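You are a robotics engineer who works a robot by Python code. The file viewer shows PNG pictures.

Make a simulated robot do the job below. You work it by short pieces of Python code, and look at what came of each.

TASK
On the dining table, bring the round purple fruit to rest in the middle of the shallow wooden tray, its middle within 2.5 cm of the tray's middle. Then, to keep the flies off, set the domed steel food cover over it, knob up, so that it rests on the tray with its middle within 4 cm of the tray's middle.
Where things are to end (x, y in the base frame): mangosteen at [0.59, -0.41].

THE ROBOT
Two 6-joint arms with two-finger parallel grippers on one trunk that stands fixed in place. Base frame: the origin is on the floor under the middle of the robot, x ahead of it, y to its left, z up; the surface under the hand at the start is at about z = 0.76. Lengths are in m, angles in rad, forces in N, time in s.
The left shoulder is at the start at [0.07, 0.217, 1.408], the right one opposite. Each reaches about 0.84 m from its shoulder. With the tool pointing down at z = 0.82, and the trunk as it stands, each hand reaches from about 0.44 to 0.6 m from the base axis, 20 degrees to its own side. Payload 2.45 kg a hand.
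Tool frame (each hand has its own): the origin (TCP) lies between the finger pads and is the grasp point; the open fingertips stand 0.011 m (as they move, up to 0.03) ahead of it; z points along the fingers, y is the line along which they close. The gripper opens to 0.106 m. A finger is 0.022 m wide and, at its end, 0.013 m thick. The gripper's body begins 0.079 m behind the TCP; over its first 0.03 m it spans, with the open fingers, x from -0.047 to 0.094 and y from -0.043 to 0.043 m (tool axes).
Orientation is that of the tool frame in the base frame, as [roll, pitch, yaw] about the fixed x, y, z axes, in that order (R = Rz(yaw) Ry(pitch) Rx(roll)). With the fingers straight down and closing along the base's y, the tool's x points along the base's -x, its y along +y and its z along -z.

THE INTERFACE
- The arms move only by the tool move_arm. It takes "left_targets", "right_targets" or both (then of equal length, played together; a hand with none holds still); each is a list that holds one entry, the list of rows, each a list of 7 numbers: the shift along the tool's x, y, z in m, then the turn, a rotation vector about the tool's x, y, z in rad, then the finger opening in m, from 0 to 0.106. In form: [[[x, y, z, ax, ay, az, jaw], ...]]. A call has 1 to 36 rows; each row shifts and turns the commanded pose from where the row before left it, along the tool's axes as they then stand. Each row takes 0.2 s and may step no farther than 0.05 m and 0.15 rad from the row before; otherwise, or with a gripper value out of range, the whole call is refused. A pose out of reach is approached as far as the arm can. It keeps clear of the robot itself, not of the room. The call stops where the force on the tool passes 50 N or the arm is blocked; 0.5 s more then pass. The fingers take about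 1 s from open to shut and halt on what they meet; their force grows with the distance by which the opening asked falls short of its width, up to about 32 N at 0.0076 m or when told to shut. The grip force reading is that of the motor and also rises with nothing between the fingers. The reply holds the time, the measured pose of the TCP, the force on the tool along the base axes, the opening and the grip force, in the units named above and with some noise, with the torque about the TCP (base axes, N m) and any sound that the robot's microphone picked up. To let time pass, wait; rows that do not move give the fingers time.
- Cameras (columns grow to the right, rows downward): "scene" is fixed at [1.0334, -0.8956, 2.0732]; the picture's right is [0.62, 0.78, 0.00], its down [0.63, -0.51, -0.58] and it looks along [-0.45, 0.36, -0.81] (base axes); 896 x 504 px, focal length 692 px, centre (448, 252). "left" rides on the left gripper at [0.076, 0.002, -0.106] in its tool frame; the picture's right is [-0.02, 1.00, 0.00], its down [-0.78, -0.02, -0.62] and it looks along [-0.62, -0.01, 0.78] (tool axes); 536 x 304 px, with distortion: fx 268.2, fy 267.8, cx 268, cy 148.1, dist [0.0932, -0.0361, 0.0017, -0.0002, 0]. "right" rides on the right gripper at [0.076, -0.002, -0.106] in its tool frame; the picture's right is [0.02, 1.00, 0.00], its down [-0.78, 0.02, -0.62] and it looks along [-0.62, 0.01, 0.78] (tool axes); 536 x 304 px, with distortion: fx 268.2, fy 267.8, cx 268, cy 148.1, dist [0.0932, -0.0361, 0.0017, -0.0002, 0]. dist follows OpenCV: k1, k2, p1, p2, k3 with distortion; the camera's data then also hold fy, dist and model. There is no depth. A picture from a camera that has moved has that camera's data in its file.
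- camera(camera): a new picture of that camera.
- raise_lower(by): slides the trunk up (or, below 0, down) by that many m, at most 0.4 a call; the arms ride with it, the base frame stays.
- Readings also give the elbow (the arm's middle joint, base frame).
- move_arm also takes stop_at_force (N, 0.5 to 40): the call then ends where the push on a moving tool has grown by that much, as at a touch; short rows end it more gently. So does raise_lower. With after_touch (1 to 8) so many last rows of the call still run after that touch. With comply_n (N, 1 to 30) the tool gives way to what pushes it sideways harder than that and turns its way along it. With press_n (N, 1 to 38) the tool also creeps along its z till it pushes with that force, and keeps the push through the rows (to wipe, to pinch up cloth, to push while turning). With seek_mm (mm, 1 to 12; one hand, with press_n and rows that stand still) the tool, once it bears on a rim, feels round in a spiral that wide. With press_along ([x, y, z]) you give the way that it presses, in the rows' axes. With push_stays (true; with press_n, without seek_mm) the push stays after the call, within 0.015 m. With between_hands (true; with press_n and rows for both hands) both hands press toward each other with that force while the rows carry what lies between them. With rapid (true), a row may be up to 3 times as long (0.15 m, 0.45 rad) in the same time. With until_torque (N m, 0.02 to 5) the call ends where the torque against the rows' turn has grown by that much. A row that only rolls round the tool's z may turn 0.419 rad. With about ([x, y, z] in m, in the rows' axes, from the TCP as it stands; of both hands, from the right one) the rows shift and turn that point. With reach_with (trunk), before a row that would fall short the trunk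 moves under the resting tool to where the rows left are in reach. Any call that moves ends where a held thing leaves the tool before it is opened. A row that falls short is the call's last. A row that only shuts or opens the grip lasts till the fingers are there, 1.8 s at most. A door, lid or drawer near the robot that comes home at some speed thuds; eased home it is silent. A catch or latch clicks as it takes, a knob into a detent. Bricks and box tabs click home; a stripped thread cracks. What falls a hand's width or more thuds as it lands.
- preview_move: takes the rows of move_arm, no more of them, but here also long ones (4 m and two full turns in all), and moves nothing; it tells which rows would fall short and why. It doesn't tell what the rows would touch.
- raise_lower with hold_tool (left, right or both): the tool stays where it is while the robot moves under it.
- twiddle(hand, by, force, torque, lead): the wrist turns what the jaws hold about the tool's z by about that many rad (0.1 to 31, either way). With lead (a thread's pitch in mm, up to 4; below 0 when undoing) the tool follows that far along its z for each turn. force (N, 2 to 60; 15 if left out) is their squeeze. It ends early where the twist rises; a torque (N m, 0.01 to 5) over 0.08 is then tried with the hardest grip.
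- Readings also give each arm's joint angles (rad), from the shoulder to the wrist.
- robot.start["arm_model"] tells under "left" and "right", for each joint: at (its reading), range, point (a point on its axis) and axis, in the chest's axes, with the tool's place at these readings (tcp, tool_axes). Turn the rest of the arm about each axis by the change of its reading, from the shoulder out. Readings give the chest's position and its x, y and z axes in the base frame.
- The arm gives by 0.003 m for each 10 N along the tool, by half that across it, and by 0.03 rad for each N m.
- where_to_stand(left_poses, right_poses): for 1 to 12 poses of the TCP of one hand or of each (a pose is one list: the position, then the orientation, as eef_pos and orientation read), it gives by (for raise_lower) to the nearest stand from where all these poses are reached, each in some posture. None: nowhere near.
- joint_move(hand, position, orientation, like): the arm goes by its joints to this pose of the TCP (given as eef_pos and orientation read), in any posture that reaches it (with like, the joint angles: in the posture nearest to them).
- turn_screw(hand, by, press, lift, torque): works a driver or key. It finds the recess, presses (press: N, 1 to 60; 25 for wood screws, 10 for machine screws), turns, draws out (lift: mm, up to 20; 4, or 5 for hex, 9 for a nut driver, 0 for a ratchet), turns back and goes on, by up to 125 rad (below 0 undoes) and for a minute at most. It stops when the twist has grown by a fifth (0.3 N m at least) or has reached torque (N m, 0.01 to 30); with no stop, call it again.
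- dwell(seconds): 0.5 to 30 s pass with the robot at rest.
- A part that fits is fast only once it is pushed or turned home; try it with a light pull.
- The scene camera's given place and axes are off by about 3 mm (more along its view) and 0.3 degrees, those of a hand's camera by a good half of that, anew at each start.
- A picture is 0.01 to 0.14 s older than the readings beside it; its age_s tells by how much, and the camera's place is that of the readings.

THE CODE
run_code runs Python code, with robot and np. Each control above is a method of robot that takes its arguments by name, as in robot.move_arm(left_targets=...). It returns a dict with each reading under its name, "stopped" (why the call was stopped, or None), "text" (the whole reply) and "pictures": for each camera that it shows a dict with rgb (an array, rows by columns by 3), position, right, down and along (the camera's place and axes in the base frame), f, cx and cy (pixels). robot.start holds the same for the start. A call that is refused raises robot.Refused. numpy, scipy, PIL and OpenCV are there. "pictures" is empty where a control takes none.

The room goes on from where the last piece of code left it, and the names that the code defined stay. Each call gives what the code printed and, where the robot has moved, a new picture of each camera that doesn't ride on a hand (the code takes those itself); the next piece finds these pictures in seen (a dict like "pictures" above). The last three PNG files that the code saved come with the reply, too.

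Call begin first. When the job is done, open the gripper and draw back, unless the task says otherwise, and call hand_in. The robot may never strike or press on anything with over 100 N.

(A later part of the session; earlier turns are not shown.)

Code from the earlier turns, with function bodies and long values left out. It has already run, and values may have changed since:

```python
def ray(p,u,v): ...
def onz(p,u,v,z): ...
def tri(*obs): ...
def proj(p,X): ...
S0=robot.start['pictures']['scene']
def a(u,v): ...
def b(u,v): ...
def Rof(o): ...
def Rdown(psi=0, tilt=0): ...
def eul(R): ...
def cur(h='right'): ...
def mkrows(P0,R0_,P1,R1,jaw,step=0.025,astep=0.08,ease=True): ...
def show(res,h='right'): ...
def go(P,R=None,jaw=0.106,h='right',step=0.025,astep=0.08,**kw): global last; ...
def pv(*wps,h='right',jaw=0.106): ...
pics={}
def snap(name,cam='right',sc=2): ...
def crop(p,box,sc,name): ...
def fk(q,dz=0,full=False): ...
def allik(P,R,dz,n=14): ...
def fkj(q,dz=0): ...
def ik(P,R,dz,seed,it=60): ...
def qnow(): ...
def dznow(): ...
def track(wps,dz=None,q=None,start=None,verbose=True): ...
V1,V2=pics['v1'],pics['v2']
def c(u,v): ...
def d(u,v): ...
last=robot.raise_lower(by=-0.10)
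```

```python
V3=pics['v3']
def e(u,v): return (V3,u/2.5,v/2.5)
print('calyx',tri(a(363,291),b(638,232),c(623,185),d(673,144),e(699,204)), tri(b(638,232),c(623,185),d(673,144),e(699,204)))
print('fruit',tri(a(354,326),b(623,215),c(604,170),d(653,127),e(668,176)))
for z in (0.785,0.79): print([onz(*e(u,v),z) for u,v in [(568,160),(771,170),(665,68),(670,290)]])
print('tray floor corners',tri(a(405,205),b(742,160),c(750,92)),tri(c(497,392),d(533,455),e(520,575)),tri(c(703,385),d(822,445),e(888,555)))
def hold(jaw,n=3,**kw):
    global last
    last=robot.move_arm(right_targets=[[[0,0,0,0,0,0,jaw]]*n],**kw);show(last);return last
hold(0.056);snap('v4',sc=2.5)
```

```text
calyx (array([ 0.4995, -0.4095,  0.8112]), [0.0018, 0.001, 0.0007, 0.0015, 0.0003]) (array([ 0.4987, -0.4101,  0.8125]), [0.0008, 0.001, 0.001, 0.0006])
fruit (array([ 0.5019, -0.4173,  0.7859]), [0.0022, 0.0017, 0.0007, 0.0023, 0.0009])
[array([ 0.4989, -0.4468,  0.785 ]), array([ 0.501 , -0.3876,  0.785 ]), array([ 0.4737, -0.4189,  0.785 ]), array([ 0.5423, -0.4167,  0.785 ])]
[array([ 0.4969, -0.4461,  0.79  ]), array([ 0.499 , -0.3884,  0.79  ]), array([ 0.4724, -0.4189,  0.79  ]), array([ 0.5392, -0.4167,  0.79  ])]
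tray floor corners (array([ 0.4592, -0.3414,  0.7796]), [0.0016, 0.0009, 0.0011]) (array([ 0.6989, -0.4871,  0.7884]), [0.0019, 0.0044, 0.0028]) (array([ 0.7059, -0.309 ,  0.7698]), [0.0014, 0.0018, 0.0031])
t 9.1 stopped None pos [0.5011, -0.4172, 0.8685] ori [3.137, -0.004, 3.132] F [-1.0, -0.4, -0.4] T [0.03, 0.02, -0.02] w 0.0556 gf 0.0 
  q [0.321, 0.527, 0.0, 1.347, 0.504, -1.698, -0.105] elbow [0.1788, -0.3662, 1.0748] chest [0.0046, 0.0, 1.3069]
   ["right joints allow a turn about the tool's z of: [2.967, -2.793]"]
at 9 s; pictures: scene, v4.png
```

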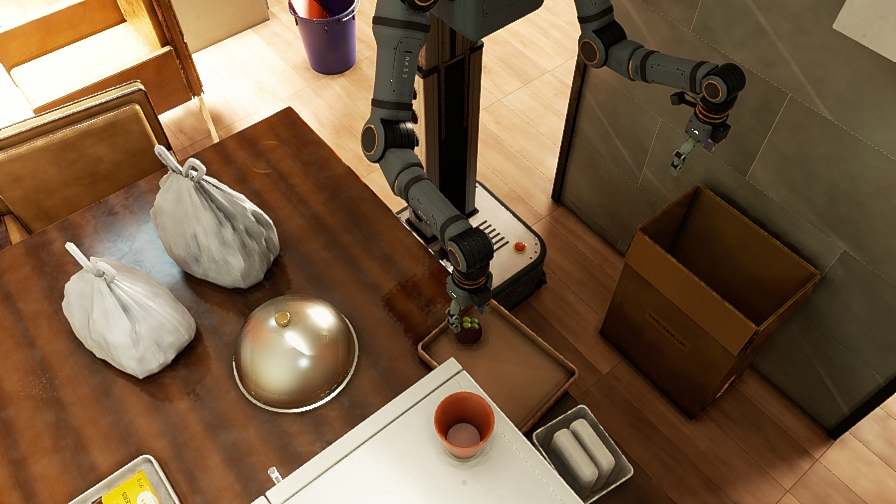

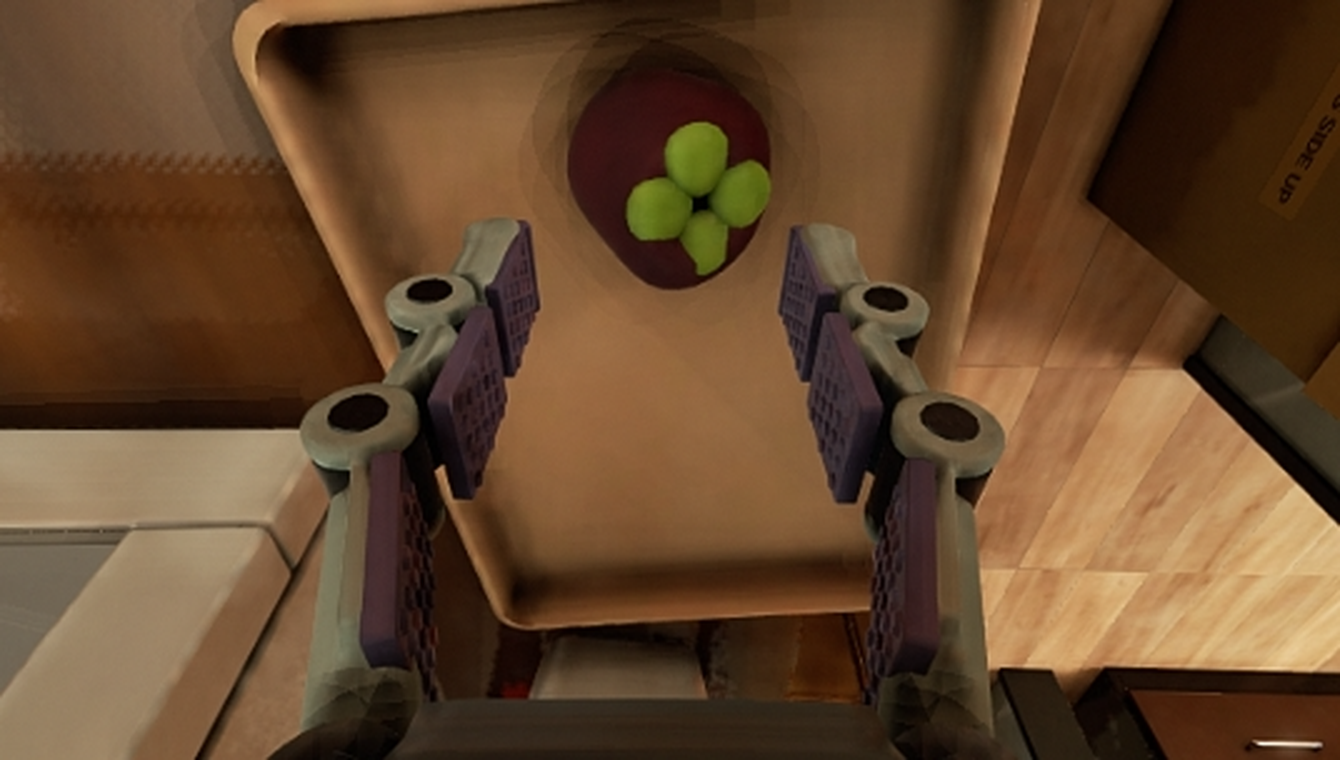

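```python
def toolpt(p,u,v,y,pose=None):
    P,R=pose if pose else cur();o,dd=ray(p,u,v);o=R.T@(o-P);dd=R.T@dd
    return o+dd*(y-o[1])/dd[1]
V4=pics['v4']
for uv in [(527,221),(540,305),(517,372),(497,290),(490,308),(507,398),(473,497),(445,405)]: print('L',toolpt(V4,uv[0]/2.5,uv[1]/2.5,-0.0278))
for uv in [(792,227),(779,310),(800,378),(820,295)]: print('R',toolpt(V4,uv[0]/2.5,uv[1]/2.5,0.0278))
for uv in [(383,258),(408,350),(353,432),(318,340)]: print('Lopen',toolpt(V4,uv[0]/2.5,uv[1]/2.5,-0.053))
for uv in [(935,268),(907,357),(955,440),(995,350)]: print('Ropen',toolpt(V4,uv[0]/2.5,uv[1]/2.5,0.053))
```

```text
L [ 0.0166 -0.0278  0.0127]
L [-0.0042 -0.0278  0.0152]
L [-0.0019 -0.0278 -0.0107]
L [ 0.0181 -0.0278 -0.0149]
L [ 0.0182 -0.0278 -0.0201]
L [-0.0007 -0.0278 -0.0193]
L [ 0.001  -0.0278 -0.0427]
L [ 0.0201 -0.0278 -0.0446]
R [0.0057 0.0278 0.0348]
R [-0.0172  0.0278  0.0352]
R [-0.0136  0.0278  0.0036]
R [0.0089 0.0278 0.0005]
Lopen [ 0.0124 -0.053   0.0043]
Lopen [-0.0084 -0.053   0.0039]
Lopen [-0.0053 -0.053  -0.0233]
Lopen [ 0.0139 -0.053  -0.0234]
Ropen [0.0079 0.053  0.013 ]
Ropen [-0.0147  0.053   0.0131]
Ropen [-0.0117  0.053  -0.016 ]
Ropen [ 0.0098  0.053  -0.017 ]
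at 9 s; pictures: none, as the robot has not moved
```

```python
go([0.501,-0.416,0.869],Rdown(),jaw=0.09);hold(0.09,2)
last=robot.raise_lower(by=-(cur()[0][2]-0.798),stop_at_force=5);show(last)
snap('v5',sc=2.5)
```

```text
t 10.2 stopped None pos [0.5026, -0.4136, 0.8693] ori [-3.14, 0.003, 3.14] F [-0.3, 0.5, -2.0] T [0.0, -0.03, 0.0] w 0.09 gf 0.0 
  q [0.316, 0.524, 0.0, 1.358, 0.499, -1.695, -0.108] elbow [0.1798, -0.3672, 1.0739] chest [0.0046, 0.0, 1.3069]
   ["right joints allow a turn about the tool's z of: [2.967, -2.793]"]
t 10.7 stopped None pos [0.5023, -0.4158, 0.8703] ori [-3.14, 0.003, 3.14] F [0.5, -0.1, 0.0] T [0.01, 0.02, 0.01] w 0.09 gf 0.0 
  q [0.318, 0.524, 0.0, 1.356, 0.499, -1.695, -0.108] elbow [0.1798, -0.3672, 1.0739] chest [0.0046, 0.0, 1.3069]
   ["right joints allow a turn about the tool's z of: [2.967, -2.793]"]
t 15.8 stopped None pos [0.501, -0.4156, 0.7976] ori [-3.14, 0.003, 3.14] F [0.2, 0.4, -0.3] T [-0.01, -0.02, -0.01] w 0.09 gf 0.1 
  q [0.318, 0.52, 0.0, 1.351, 0.496, -1.691, -0.11] elbow [0.1776, -0.3671, 1.0015] chest [0.0033, -0.001, 1.2367]
at 16 s; pictures: scene, v5.png
```

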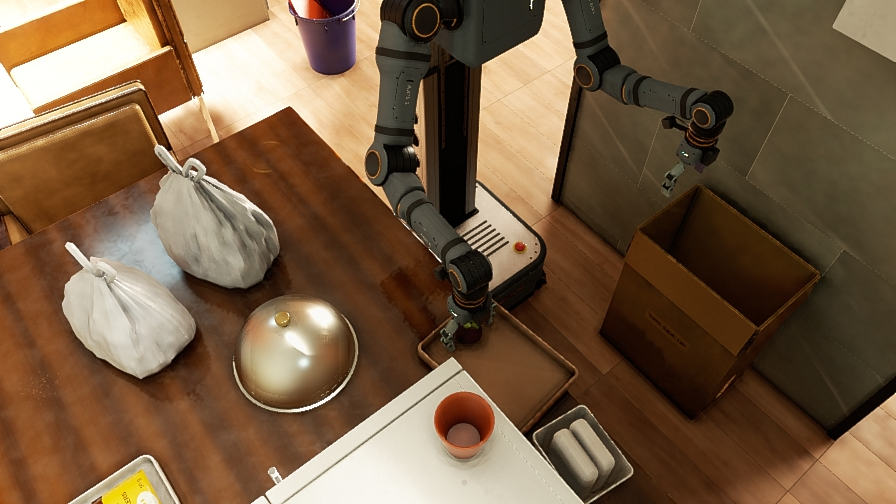

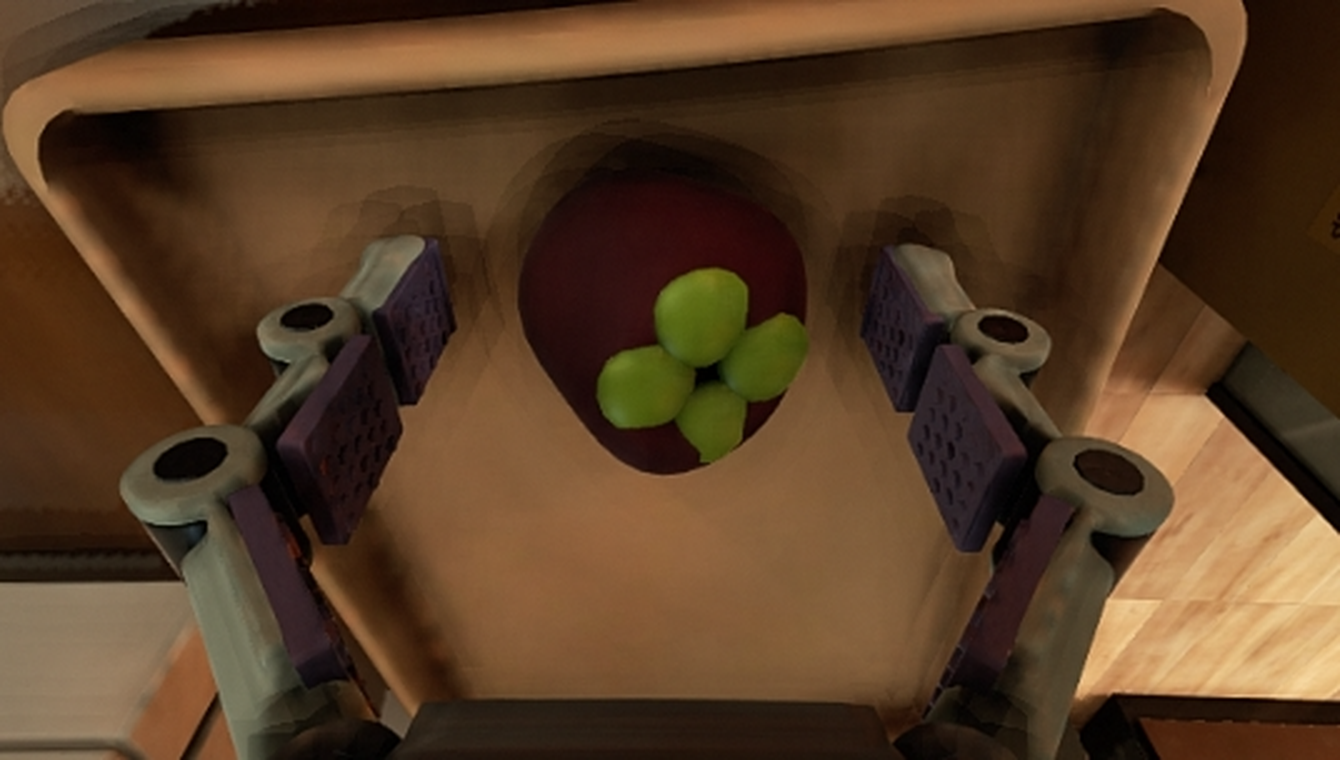

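```python
jaw=None
for w in (0.07,0.064,0.0605,0.057,0.0535,0.05):
    hold(w,2);jaw=w
    if last['right_finger_force']>7: break
snap('v6',sc=2.5)
```

```text
t 16.8 stopped None pos [0.5014, -0.4152, 0.7964] ori [3.141, 0.003, 3.14] F [-0.4, 0.4, -0.2] T [-0.04, -0.02, 0.01] w 0.0694 gf 0.1 
  q [0.316, 0.522, 0.0, 1.351, 0.497, -1.691, -0.11] elbow [0.1786, -0.3629, 1.002] chest [0.0033, -0.001, 1.2367]
   ["right joints allow a turn about the tool's z of: [2.967, -2.793]"]
t 17.6 stopped None pos [0.5017, -0.415, 0.7966] ori [-3.136, 0.006, -3.139] F [0.4, -0.1, -0.1] T [0.03, -0.01, 0.0] w 0.0635 gf 0.1 
  q [0.311, 0.522, 0.0, 1.36, 0.494, -1.686, -0.106] elbow [0.175, -0.3635, 1.0027] chest [0.0034, -0.001, 1.2367]
   ["right joints allow a turn about the tool's z of: [2.967, -2.793]"]
t 18.2 stopped None pos [0.5016, -0.4152, 0.7976] ori [-3.138, 0.004, -3.14] F [0.1, -0.6, 0.6] T [0.01, 0.03, -0.01] w 0.0603 gf 0.0 
  q [0.314, 0.522, 0.0, 1.356, 0.494, -1.686, -0.108] elbow [0.1796, -0.3639, 1.0006] chest [0.0034, -0.001, 1.2367]
   ["right joints allow a turn about the tool's z of: [2.967, -2.793]"]
t 18.8 stopped None pos [0.5019, -0.4153, 0.7979] ori [-3.138, 0.004, -3.14] F [0.1, -0.3, -1.1] T [0.01, 0.03, 0.02] w 0.0588 gf 5.5 
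  q [0.316, 0.52, 0.0, 1.354, 0.494, -1.689, -0.11] elbow [0.1796, -0.3639, 1.0006] chest [0.0035, -0.0011, 1.2366]
   ["right joints allow a turn about the tool's z of: [2.967, -2.793]"]
t 19.6 stopped None pos [0.5013, -0.4158, 0.7966] ori [-3.14, 0.003, -3.14] F [-0.1, 0.2, 2.0] T [0.0, 0.01, -0.03] w 0.0584 gf 16.4 
  q [0.314, 0.522, 0.0, 1.354, 0.496, -1.689, -0.11] elbow [0.1796, -0.3639, 1.0006] chest [0.0032, -0.0008, 1.2367]
   ["right joints allow a turn about the tool's z of: [2.967, -2.793]"]
at 20 s; pictures: scene, v6.png
```

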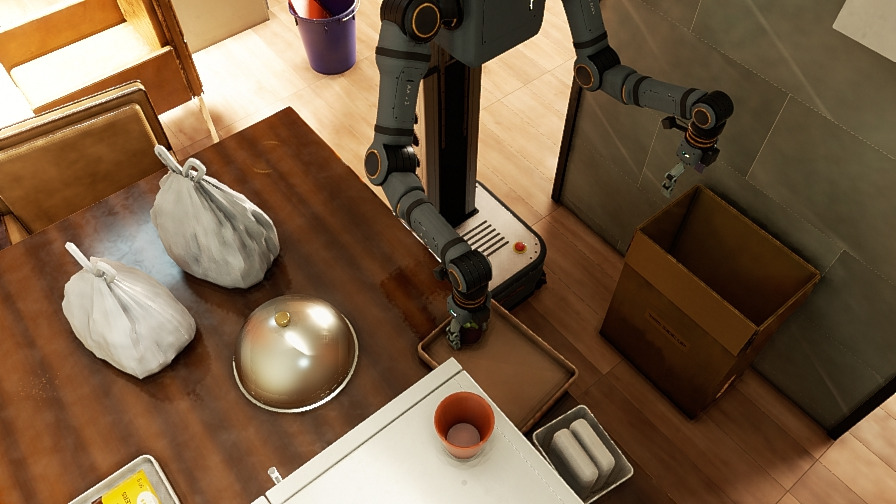

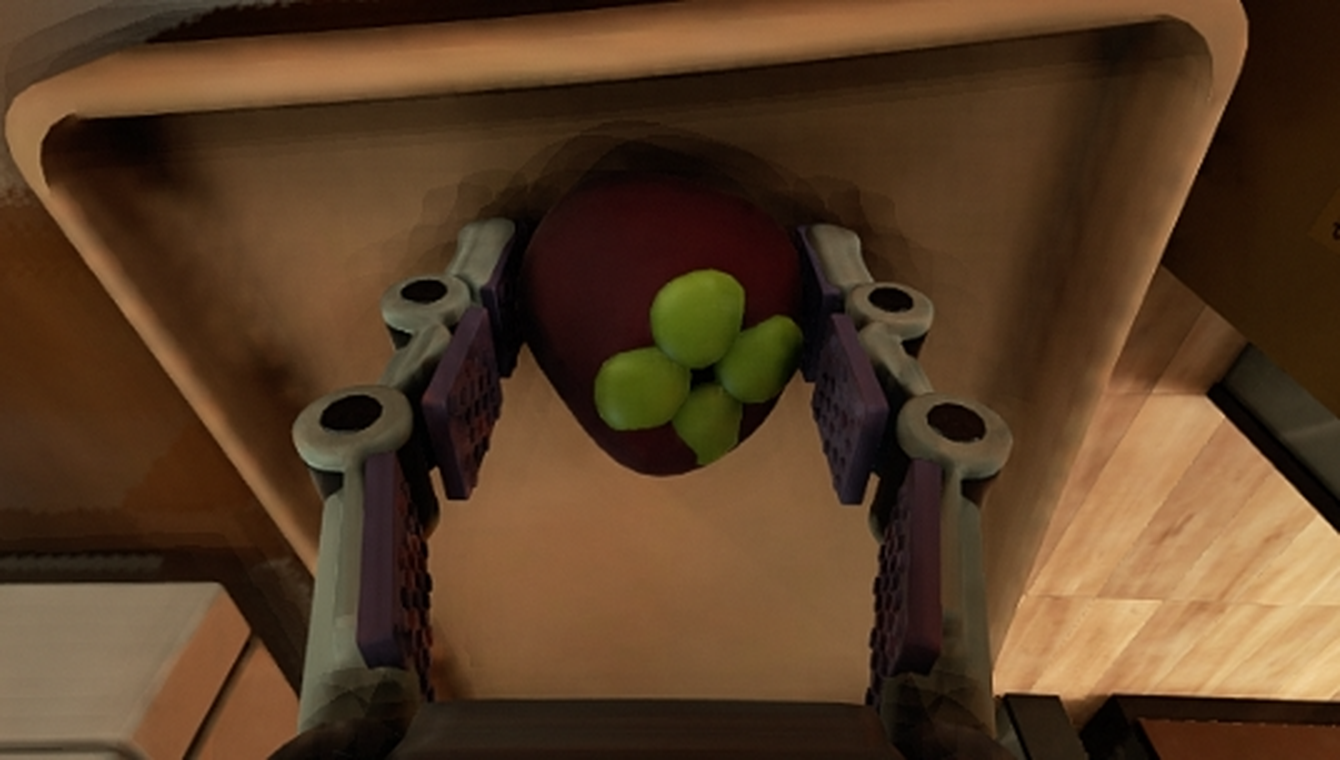

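```python
track([([0.501,-0.4155,0.823],Rdown()),([0.589,-0.412,0.823],Rdown()),([0.589,-0.412,0.795],Rdown())])
go([0.501,-0.4155,0.823],Rdown(),jaw=jaw,step=0.01)
snap('v7',sc=2)
if not last['stopped'] and last['right_width']>0.056:
    go([0.589,-0.412,0.823],Rdown(),jaw=jaw,step=0.015);hold(jaw,3)
    snap('v8',sc=2)
```

```text
[ 0.501  -0.4155  0.823 ] err 0.0002 maxdq 0.034 minsv 0.0807 [ 0.34  0.54  0.    1.39  0.52 -1.75 -0.1 ] elbow [ 0.182 -0.37   1.007]
[ 0.589 -0.412  0.823] err 0.0000 maxdq 0.089 minsv 0.0576 [ 0.74  0.38  0.    0.85  0.28 -1.62 -0.25] elbow [ 0.277 -0.326  1.052]
[ 0.589 -0.412  0.795] err 0.0000 maxdq 0.058 minsv 0.0492 [ 0.75  0.36  0.    0.74  0.26 -1.53 -0.26] elbow [ 0.281 -0.321  1.054]
t 21.1 stopped None pos [0.5008, -0.414, 0.8236] ori [-3.14, 0.003, -3.14] F [-0.4, -0.2, -1.3] T [0.01, -0.02, 0.0] w 0.0584 gf 15.6 
  q [0.323, 0.548, 0.0, 1.419, 0.525, -1.758, -0.082] elbow [0.1777, -0.3726, 1.0095] chest [0.0034, -0.0011, 1.2367]
   ["right joints allow a turn about the tool's z of: [2.967, -2.793]"]
t 23.2 stopped None pos [0.5893, -0.4127, 0.8239] ori [3.139, -0.003, -3.139] F [0.9, -0.1, -1.2] T [-0.03, -0.01, -0.01] w 0.0584 gf 15.7 
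  q [0.719, 0.384, 0.0, 0.887, 0.286, -1.641, -0.241] elbow [0.2731, -0.3309, 1.0507] chest [0.0043, -0.001, 1.2373]
   ["right joints allow a turn about the tool's z of: [3.142, -2.618]"]
t 23.8 stopped None pos [0.5894, -0.4125, 0.8239] ori [3.139, -0.002, -3.139] F [0.0, 0.2, -0.9] T [0.0, 0.04, -0.03] w 0.0584 gf 16.5 
  q [0.719, 0.384, 0.0, 0.887, 0.286, -1.639, -0.241] elbow [0.2731, -0.3309, 1.0507] chest [0.0042, -0.0011, 1.2374]
   ["right joints allow a turn about the tool's z of: [3.142, -2.618]"]
at 24 s; pictures: scene, v7.png, v8.png
```

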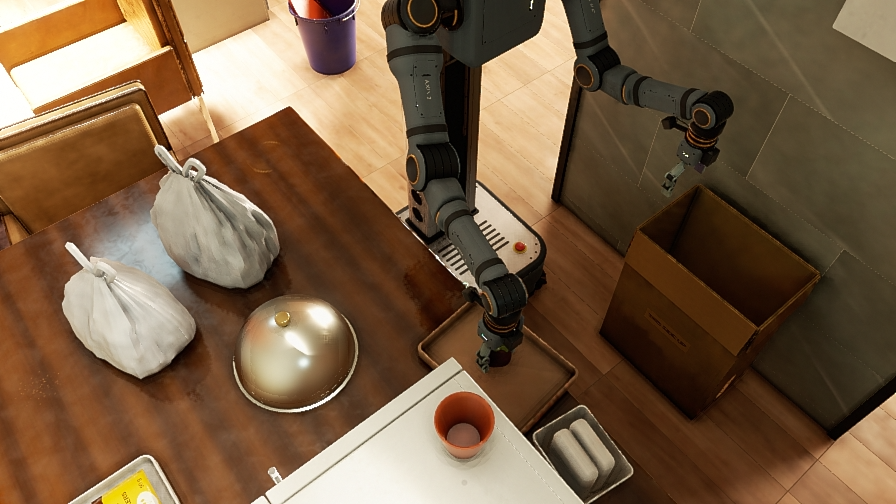

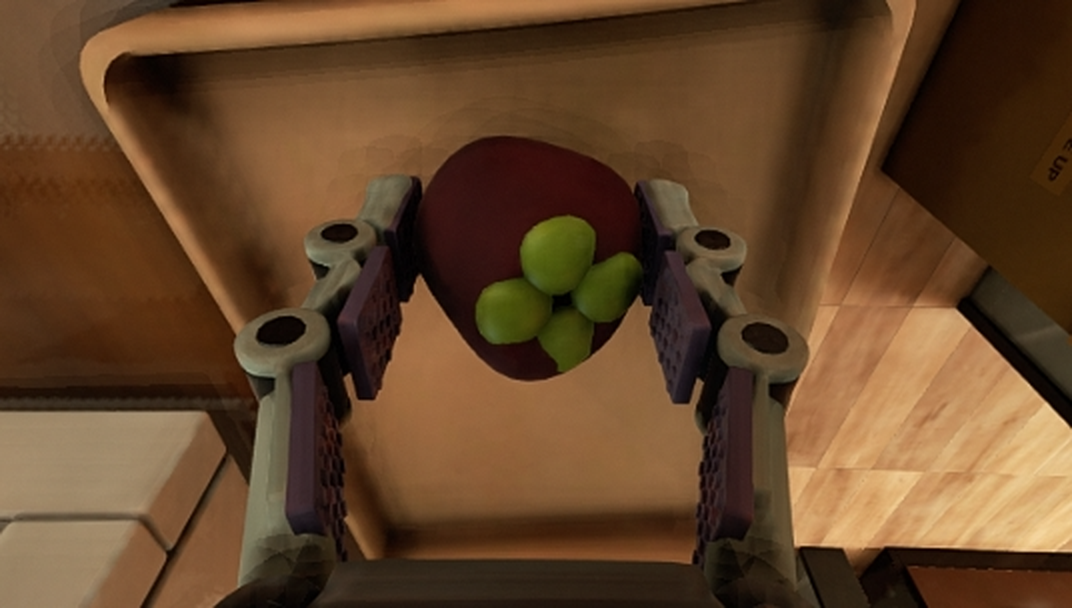

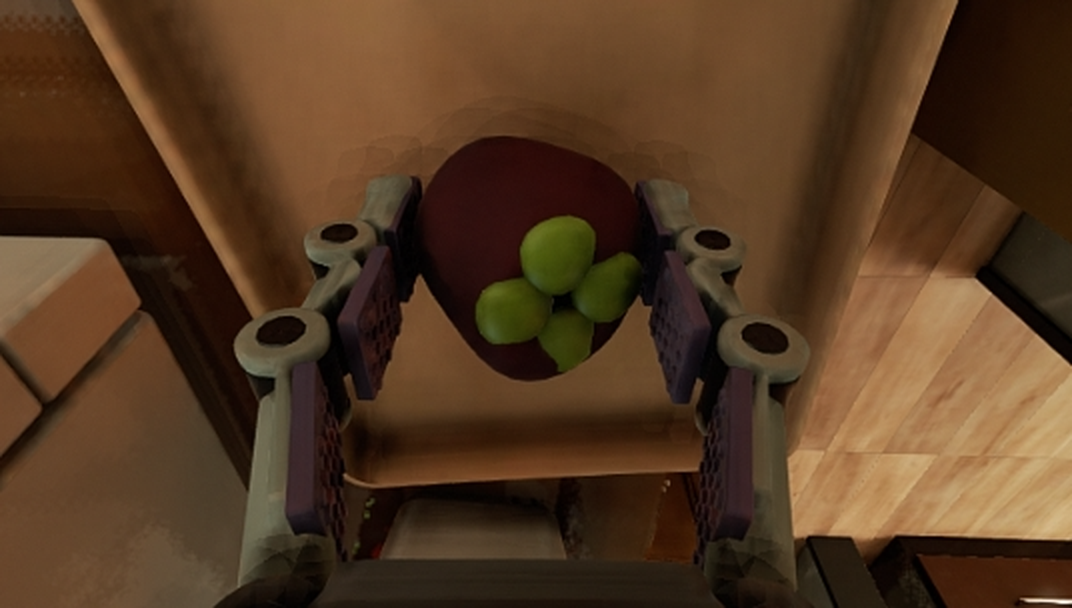

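```python
go([0.5885,-0.412,0.804],Rdown(),jaw=jaw,step=0.008)
go([0.5885,-0.412,0.7945],Rdown(),jaw=jaw,step=0.001,stop_at_force=2.5)
last=robot.dwell(seconds=0.6);show(last)
snap('v9',sc=2)
```

```text
t 25.3 stopped None pos [0.5874, -0.4117, 0.8043] ori [3.139, -0.003, -3.139] F [0.1, 0.2, -1.7] T [0.01, -0.01, -0.02] w 0.0584 gf 15.6 
  q [0.717, 0.372, 0.0, 0.831, 0.279, -1.583, -0.25] elbow [0.2747, -0.3262, 1.0506] chest [0.0042, -0.0011, 1.2374]
   ["right joints allow a turn about the tool's z of: [3.142, -2.618]"]
t 27.8 stopped stopped in row 10 (right hand): the force on the tool changed by as much as was asked; the commanded pose now lies on the row's line, as far along as the tool got pos [0.5898, -0.4126, 0.7971] ori [-3.14, 0.003, -3.139] F [-0.2, 0.2, -0.6] T [0.01, -0.05, -0.05] w 0.0584 gf 16.2 
  q [0.719, 0.367, 0.0, 0.808, 0.272, -1.555, -0.251] elbow [0.2752, -0.323, 1.049] chest [0.0042, -0.0011, 1.2373]
   ["right joints allow a turn about the tool's z of: [3.142, -2.618]", "stopped in row 10 (right hand): the force on the tool changed by as much as was asked; the commanded pose now lies on the row's line, as far along as the tool got"]
t 28.4 stopped None pos [0.5897, -0.4128, 0.7971] ori [-3.14, 0.003, -3.139] F [0.9, -0.1, 0.0] T [-0.02, -0.04, 0.0] w 0.0584 gf 15.9 
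  q [0.719, 0.367, 0.0, 0.808, 0.272, -1.555, -0.251] elbow [0.2752, -0.323, 1.049] chest [0.0042, -0.001, 1.2373]
at 28 s; pictures: scene, v9.png
```

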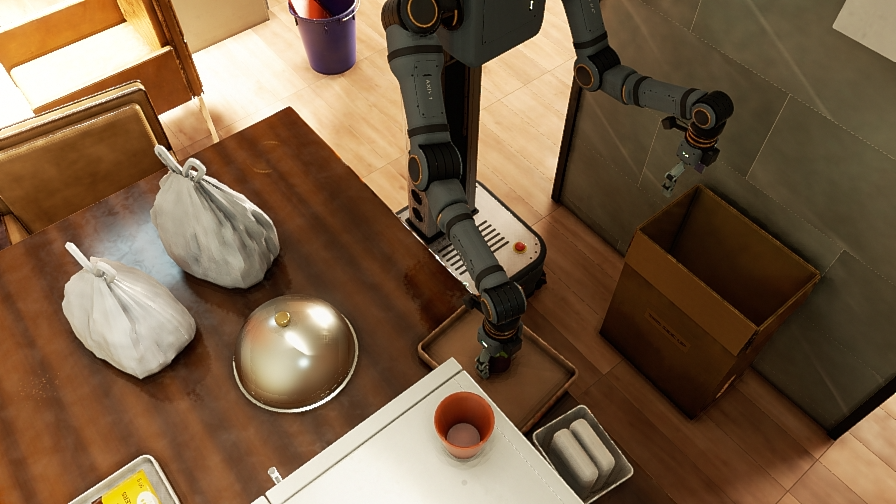

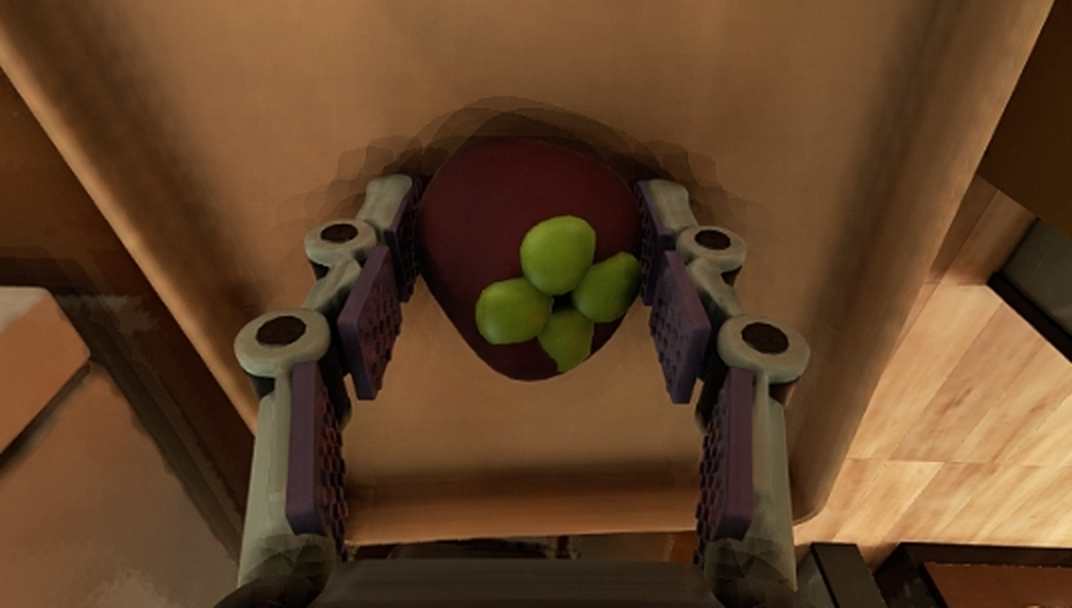

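```python
last=robot.move_arm(right_targets=[[[0,0,0,0,0,0,w] for w in (0.0575,0.061,0.065,0.072,0.08,0.09,0.09)]]);show(last)
last=robot.dwell(seconds=1);snap('v10',sc=2)
last=robot.raise_lower(by=0.10);show(last)
snap('v11',sc=2)
```

```text
t 30.3 stopped None pos [0.59, -0.4127, 0.797] ori [-3.14, 0.001, -3.141] F [0.4, -0.2, -0.1] T [0.01, -0.03, -0.02] w 0.0896 gf 0.0 
  q [0.726, 0.367, 0.0, 0.798, 0.271, -1.553, -0.253] elbow [0.28, -0.3215, 1.0509] chest [0.0041, -0.001, 1.2374]
   ["right joints allow a turn about the tool's z of: [3.142, -2.618]"]
t 33.1 stopped None pos [0.5907, -0.412, 0.8958] ori [3.141, 0.001, -3.141] F [0.9, 0.6, -0.2] T [0.01, -0.02, -0.04] w 0.0896 gf 0.1 
  q [0.723, 0.367, 0.0, 0.799, 0.271, -1.553, -0.253] elbow [0.2775, -0.3241, 1.1483] chest [0.005, -0.0005, 1.3368]
at 33 s; pictures: scene, v10.png, v11.png
```

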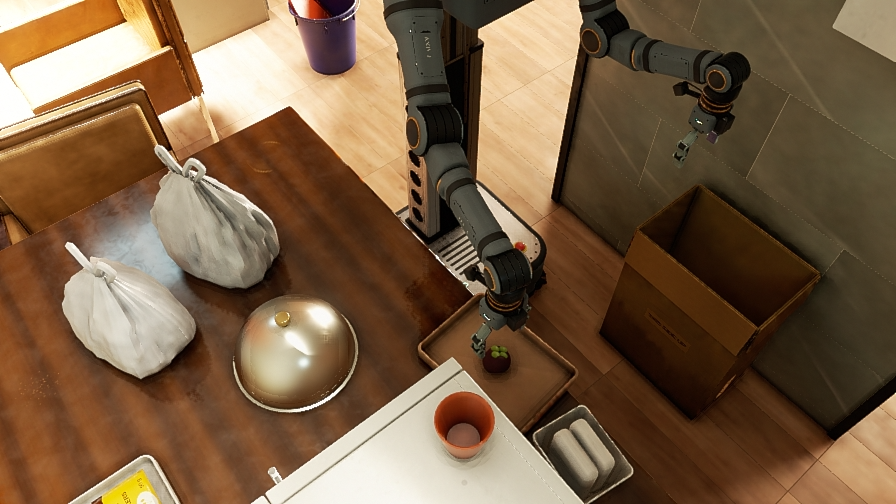

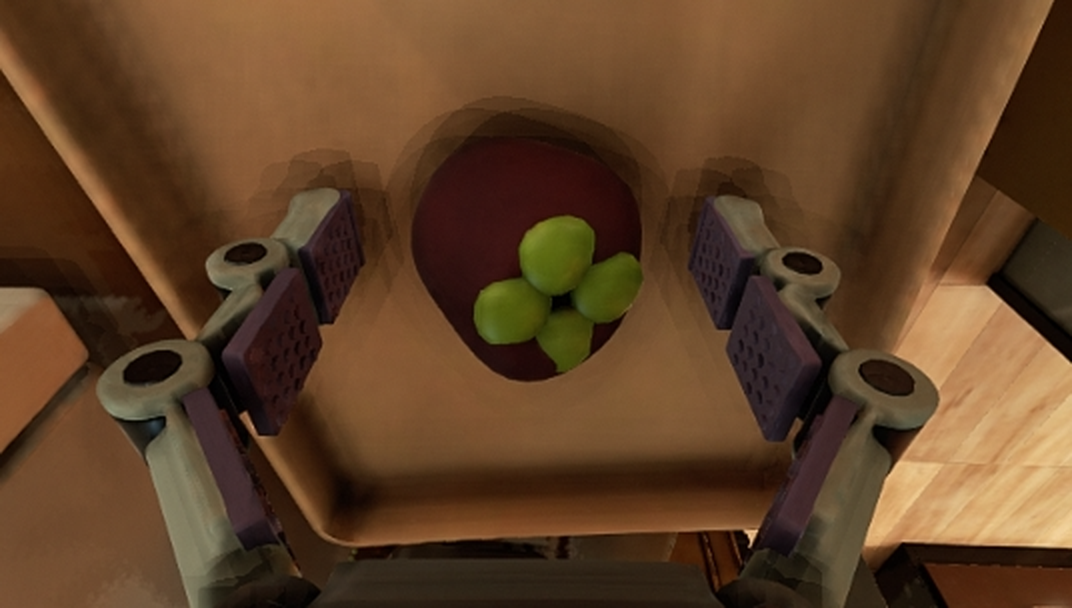

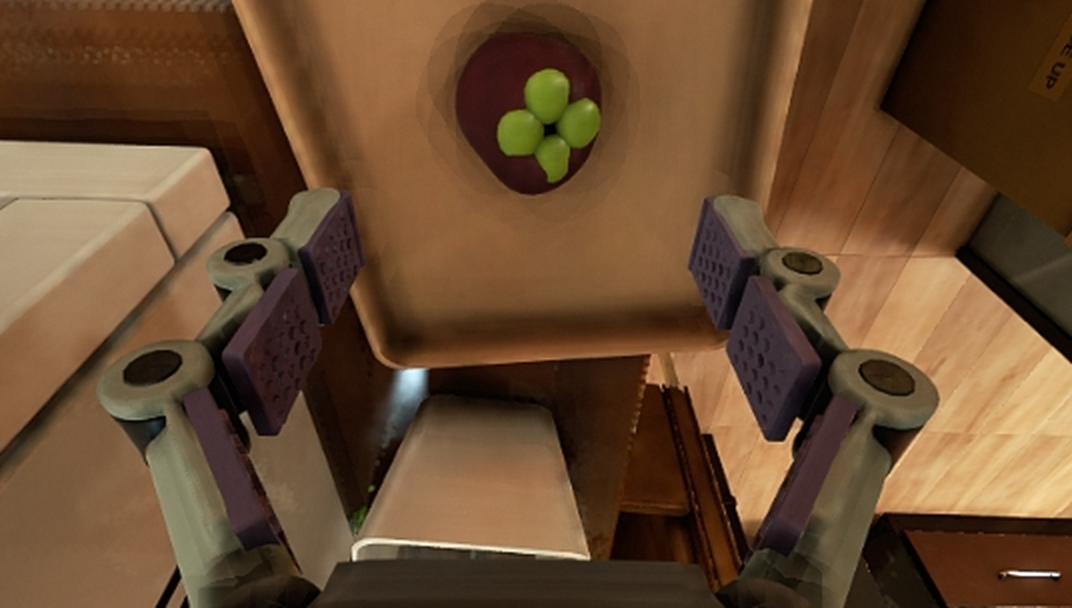

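```python
V10,V11=pics['v10'],pics['v11'];S1=seen['scene']
print('calyx',tri((V10,560/2,299/2),(V11,549/2,129/2),(S1,499.7,352)))
print('fruit',onz(V11,529/2,110/2,0.786),onz(S1,496.5,360,0.786))
print('mw corner',tri((V10,47/2,289/2),(V11,208/2,149/2),(V4,0,0) if False else (pics['v8'],105/2,240/2),b(448,322),c(403,301)))
print('mw door edge',tri((V10,89/2,358/2),(V11,231/2,204/2),(pics['v8'],140/2,303/2)))
print('mw top corner (x=.622)',[onz(S1,452,357.5,z) for z in (1.02,1.03,1.04)],[onz(S1,585,503,z) for z in (1.03,)])
last=robot.raise_lower(by=0.09);show(last)
track([([0.47,-0.42,0.99],Rdown(-30)),([0.39,-0.52,0.99],Rdown(-110))])
pv(([0.47,-0.42,0.99],Rdown(-30)),([0.39,-0.52,0.99],Rdown(-110)))
```

```text
calyx (array([ 0.5884, -0.4068,  0.8108]), [0.0013, 0.0008, 0.0016])
fruit [ 0.5896 -0.4144  0.786 ] [ 0.5899 -0.4128  0.786 ]
mw corner (array([ 0.617 , -0.5545,  0.7733]), [0.0006, 0.001, 0.0009, 0.0007, 0.0004])
mw door edge (array([ 0.6383, -0.5483,  0.781 ]), [0.0002, 0.0001, 0.0001])
mw top corner (x=.622) [array([ 0.6201, -0.5561,  1.02  ]), array([ 0.624 , -0.5593,  1.03  ]), array([ 0.6279, -0.5625,  1.04  ])] [array([ 0.9311, -0.5555,  1.03  ])]
t 34.7 stopped None pos [0.5894, -0.4121, 0.9855] ori [3.141, 0.001, -3.141] F [-0.1, -0.4, -0.1] T [-0.02, 0.0, 0.0] w 0.0896 gf 0.1 
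  q [0.726, 0.367, 0.0, 0.796, 0.271, -1.555, -0.253] elbow [0.2785, -0.3243, 1.2349] chest [0.005, -0.0018, 1.4257]
[ 0.47 -0.42  0.99] err 0.0000 maxdq 0.087 minsv 0.0579 [ 0.21  0.6   0.    1.47  0.59 -1.69  0.47] elbow [ 0.148 -0.385  1.192]
[ 0.39 -0.52  0.99] err 0.0001 maxdq 0.053 minsv 0.0481 [-0.15  1.06  0.    1.51  1.07 -1.39  1.86] elbow [ 0.077 -0.476  1.278]
14 every row is in reach
at 35 s; pictures: scene
```

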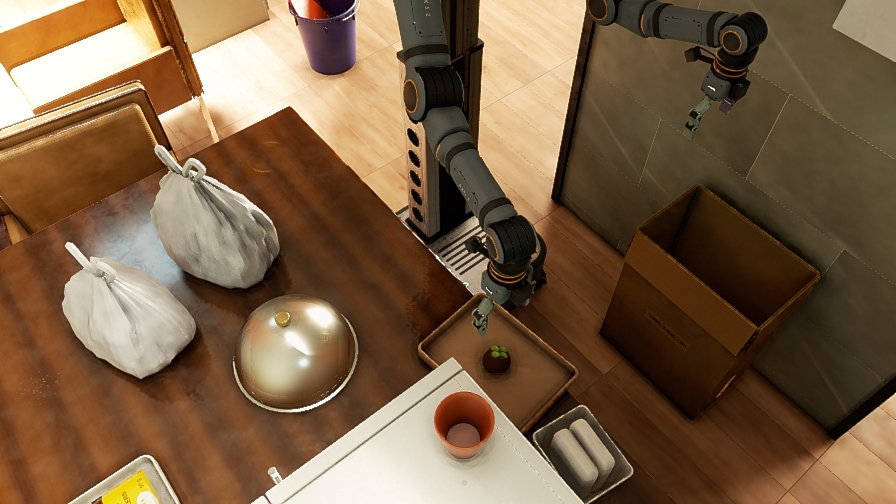

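```python
go([0.47,-0.42,0.99],Rdown(-30),jaw=0.09);snap('d0',sc=2)
go([0.39,-0.52,0.99],Rdown(-110),jaw=0.09,astep=0.11);hold(0.09,1);snap('d1',sc=2.5)
```

```text
t 36.9 stopped None pos [0.4705, -0.4198, 0.99] ori [-3.141, 0.01, 2.611] F [-0.5, -0.5, -0.4] T [-0.02, 0.03, 0.02] w 0.0896 gf 0.0 
  q [0.185, 0.616, 0.0, 1.503, 0.606, -1.689, 0.487] elbow [0.1442, -0.3887, 1.1923] chest [0.0047, -0.0021, 1.4255]
   ["right joints allow a turn about the tool's z of: [2.443, -3.491]"]
t 40.5 stopped None pos [0.3891, -0.5222, 0.9919] ori [-3.135, 0.0, 1.228] F [-0.9, 0.0, -1.2] T [0.0, -0.03, 0.03] w 0.0896 gf 0.1 
  q [-0.175, 1.093, 0.0, 1.525, 1.1, -1.377, 1.874] elbow [0.0743, -0.4803, 1.2885] chest [0.0039, -0.002, 1.4248]
   ["right joints allow a turn about the tool's z of: [1.047, -4.887]"]
t 40.7 stopped None pos [0.3891, -0.5223, 0.9919] ori [-3.135, 0.0, 1.228] F [0.6, 0.0, 0.6] T [0.01, 0.0, -0.02] w 0.0896 gf 0.1 
  q [-0.175, 1.093, 0.0, 1.525, 1.1, -1.377, 1.873] elbow [0.0743, -0.4803, 1.2885] chest [0.004, -0.002, 1.4248]
   ["right joints allow a turn about the tool's z of: [1.047, -4.887]"]
at 41 s; pictures: scene, d0.png, d1.png
```

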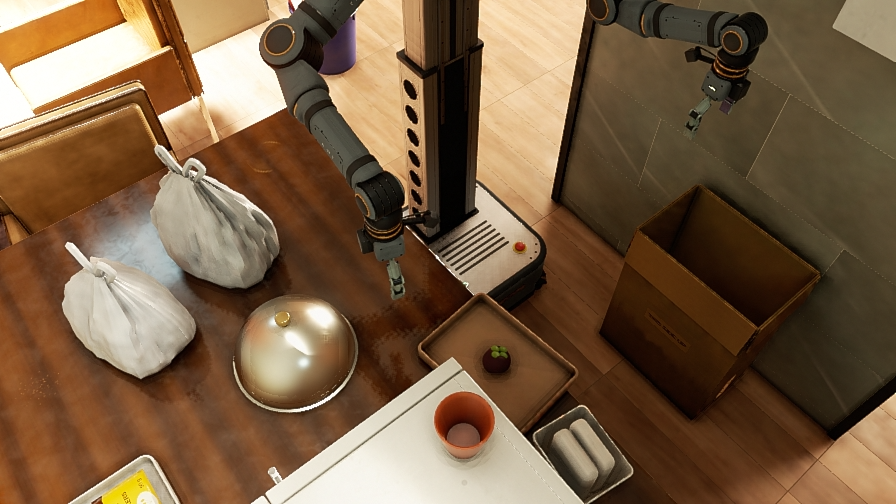

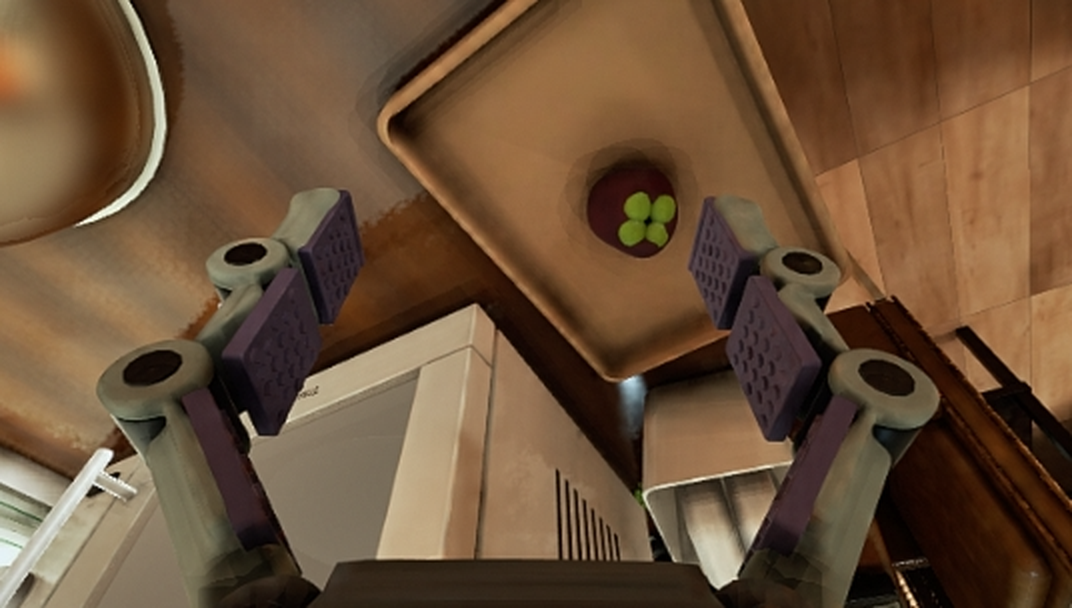

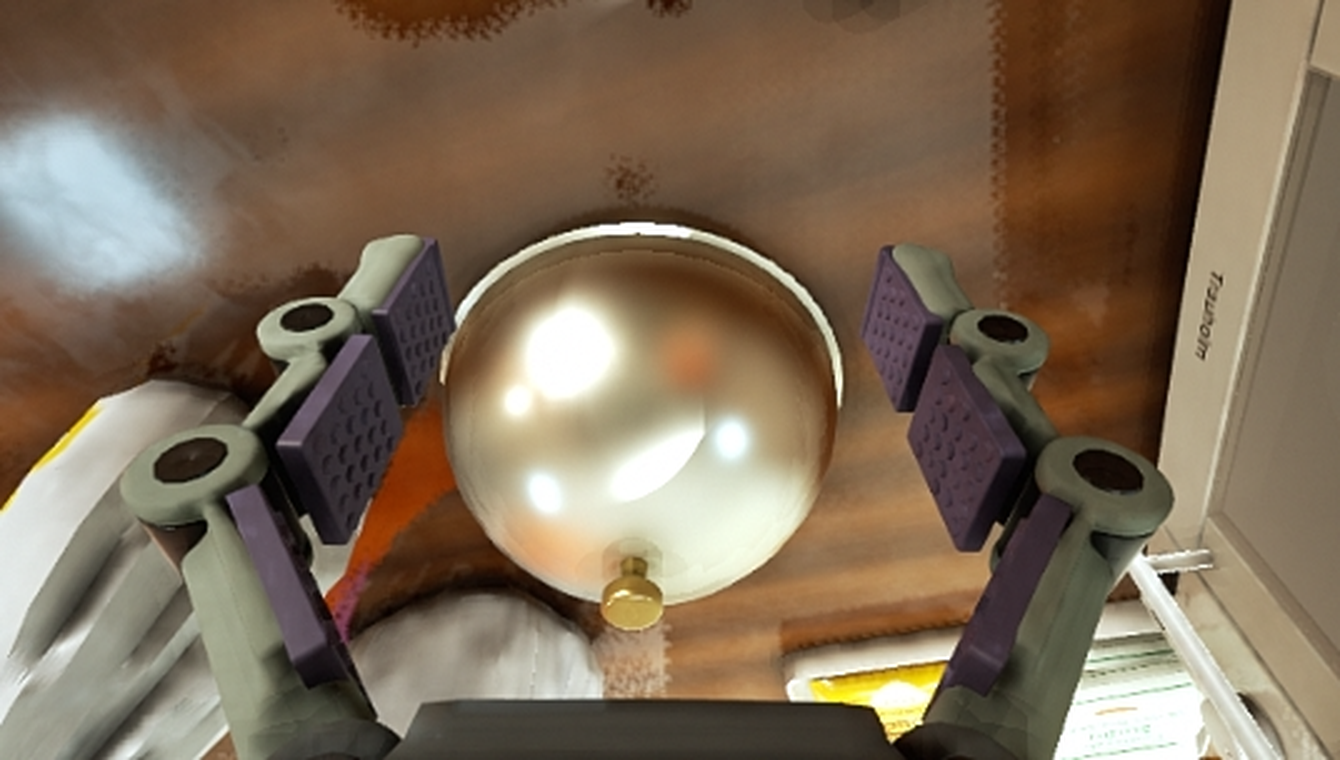

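```python
D1=pics['d1'];D0=pics['d0']
crop(D1,(228,208,278,258),20,'k.png')
print('knob top',tri((D1,632.5/2.5,610/2.5),(S0,200+495/6,260+346/6)))
def circ(P):
    P=np.array(P)[:,:2];A=np.c_[2*P,np.ones(len(P))];s=np.linalg.lstsq(A,(P**2).sum(1),rcond=None)[0];r_=np.sqrt(s[2]+s[0]**2+s[1]**2)
    return s[:2],r_,(np.linalg.norm(P-s[:2],axis=1)-r_).std()
for z in (0.76,0.765):
    print(circ([onz(D1,u/2.5,v/2.5,z) for u,v in [(440,378),(466,298),(540,241),(640,222),(740,243),(815,300),(843,380)]]))
    print(circ([onz(S0,200+u/6,260+v/6,z) for u,v in [(196,610),(230,760),(350,872),(550,916),(750,868),(900,720),(950,520),(900,375)]]))
```

```text
knob top (array([ 0.3039, -0.723 ,  0.9111]), [0.002, 0.002])
(array([ 0.3018, -0.7233]), np.float64(0.13129172091603075), np.float64(0.0002498558521820118))
(array([ 0.307 , -0.7237]), np.float64(0.13155053329799607), np.float64(0.0012214416170450602))
(array([ 0.3035, -0.7193]), np.float64(0.12934665838394058), np.float64(0.0002461542840015581))
(array([ 0.3098, -0.7244]), np.float64(0.13104965554404396), np.float64(0.001216790986459278))
at 41 s; pictures: k.png
```

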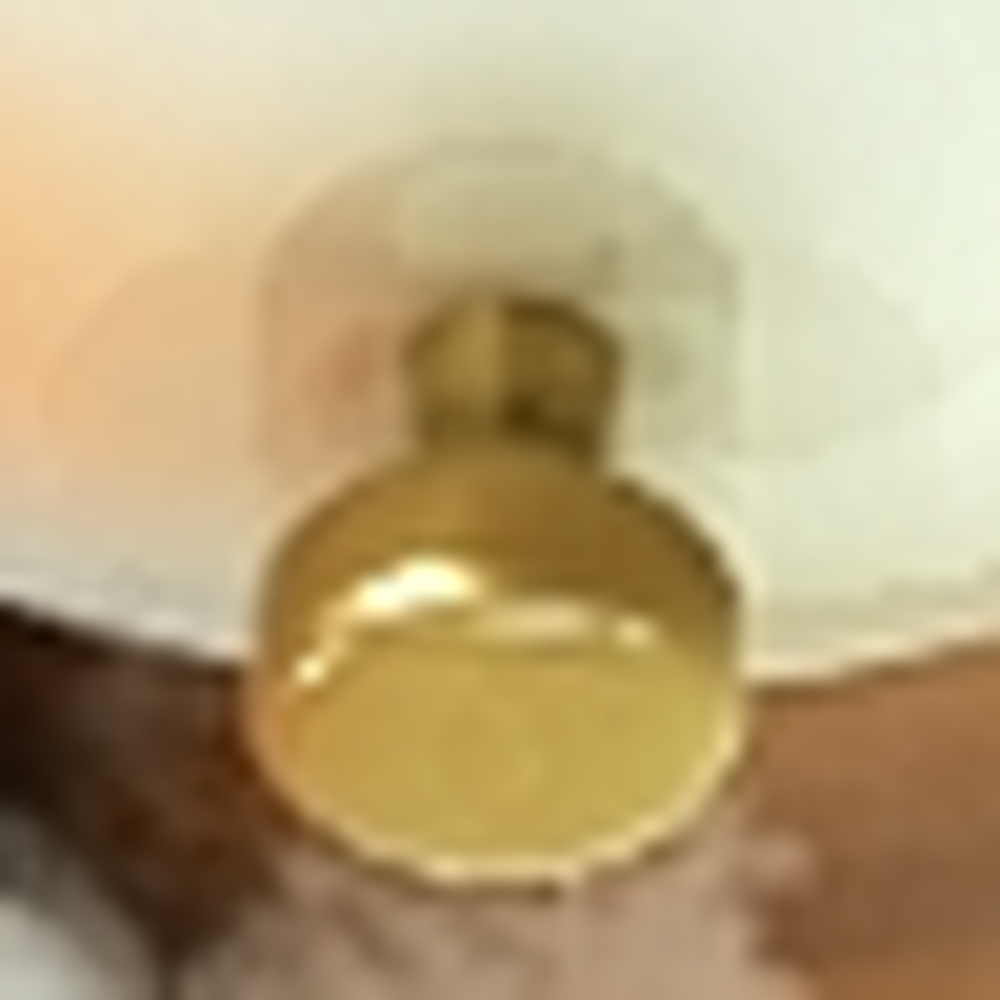

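```python
RK=Rdown(-100)
last=robot.raise_lower(by=0.02);show(last)
q_=track([([0.36,-0.62,1.0],RK),([0.303,-0.723,0.995],RK)])
print('carry')
track([([0.39,-0.58,0.995],RK),([0.45,-0.42,0.995],RK),([0.51,-0.395,0.995],RK),([0.589,-0.40,0.995],RK)],q=q_,start=(np.array([0.303,-0.723,0.995]),RK))
pv(([0.36,-0.62,1.0],RK),([0.303,-0.723,0.995],RK),([0.39,-0.58,0.995],RK),([0.45,-0.42,0.995],RK),([0.51,-0.395,0.995],RK),([0.589,-0.40,0.995],RK))
go([0.345,-0.645,1.0],RK,jaw=0.07);hold(0.07,1);snap('d2',sc=2.5)
```

```text
t 41.6 stopped None pos [0.3892, -0.5201, 1.0087] ori [-3.135, 0.0, 1.228] F [-0.5, -0.3, 0.4] T [0.01, -0.02, 0.01] w 0.0896 gf 0.0 
  q [-0.171, 1.082, 0.0, 1.522, 1.093, -1.379, 1.869] elbow [0.0778, -0.4787, 1.3045] chest [0.0031, -0.0021, 1.4457]
[ 0.36 -0.62  1.  ] err 0.0002 maxdq 0.059 minsv 0.0421 [-0.12  1.13  0.    1.18  1.2  -1.29  1.38] elbow [ 0.083 -0.485  1.316]
[ 0.303 -0.723  0.995] err 0.0002 maxdq 0.075 minsv 0.0268 [ 0.11  1.1   0.    0.67  1.18 -1.28  0.93] elbow [ 0.114 -0.481  1.315]
carry
[ 0.39  -0.58   0.995] err 0.0002 maxdq 0.068 minsv 0.0296 [-0.02  1.01  0.    1.24  1.04 -1.38  1.46] elbow [ 0.096 -0.468  1.288]
[ 0.45  -0.42   0.995] err 0.0002 maxdq 0.029 minsv 0.0529 [ 0.12  0.63  0.    1.52  0.63 -1.65  1.71] elbow [ 0.127 -0.392  1.211]
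[ 0.51  -0.395  0.995] err 0.0000 maxdq 0.041 minsv 0.0797 [ 0.36  0.45  0.    1.3   0.42 -1.68  1.63] elbow [ 0.19  -0.345  1.205]
[ 0.589 -0.4    0.995] err 0.0000 maxdq 0.107 minsv 0.0499 [ 0.74  0.34  0.    0.75  0.25 -1.52  1.5 ] elbow [ 0.28  -0.315  1.259]
18 every row is in reach
t 43.7 stopped None pos [0.3453, -0.6461, 1.0018] ori [-3.139, -0.005, 1.396] F [-0.1, 0.2, 0.1] T [0.03, 0.02, 0.0] w 0.0697 gf 0.0 
  q [-0.168, 1.178, 0.0, 1.122, 1.29, -1.251, 1.309] elbow [0.0814, -0.4952, 1.3308] chest [0.0045, -0.0023, 1.446]
   ["right joints allow a turn about the tool's z of: [1.571, -4.189]"]
t 44.0 stopped None pos [0.3454, -0.6463, 1.0019] ori [-3.139, -0.003, 1.394] F [0.5, -0.9, 0.7] T [0.05, 0.0, 0.0] w 0.0697 gf 0.0 
  q [-0.166, 1.178, 0.0, 1.122, 1.288, -1.253, 1.311] elbow [0.0804, -0.4922, 1.3288] chest [0.0044, -0.0023, 1.446]
   ["right joints allow a turn about the tool's z of: [1.571, -4.189]"]
at 44 s; pictures: scene, d2.png
```

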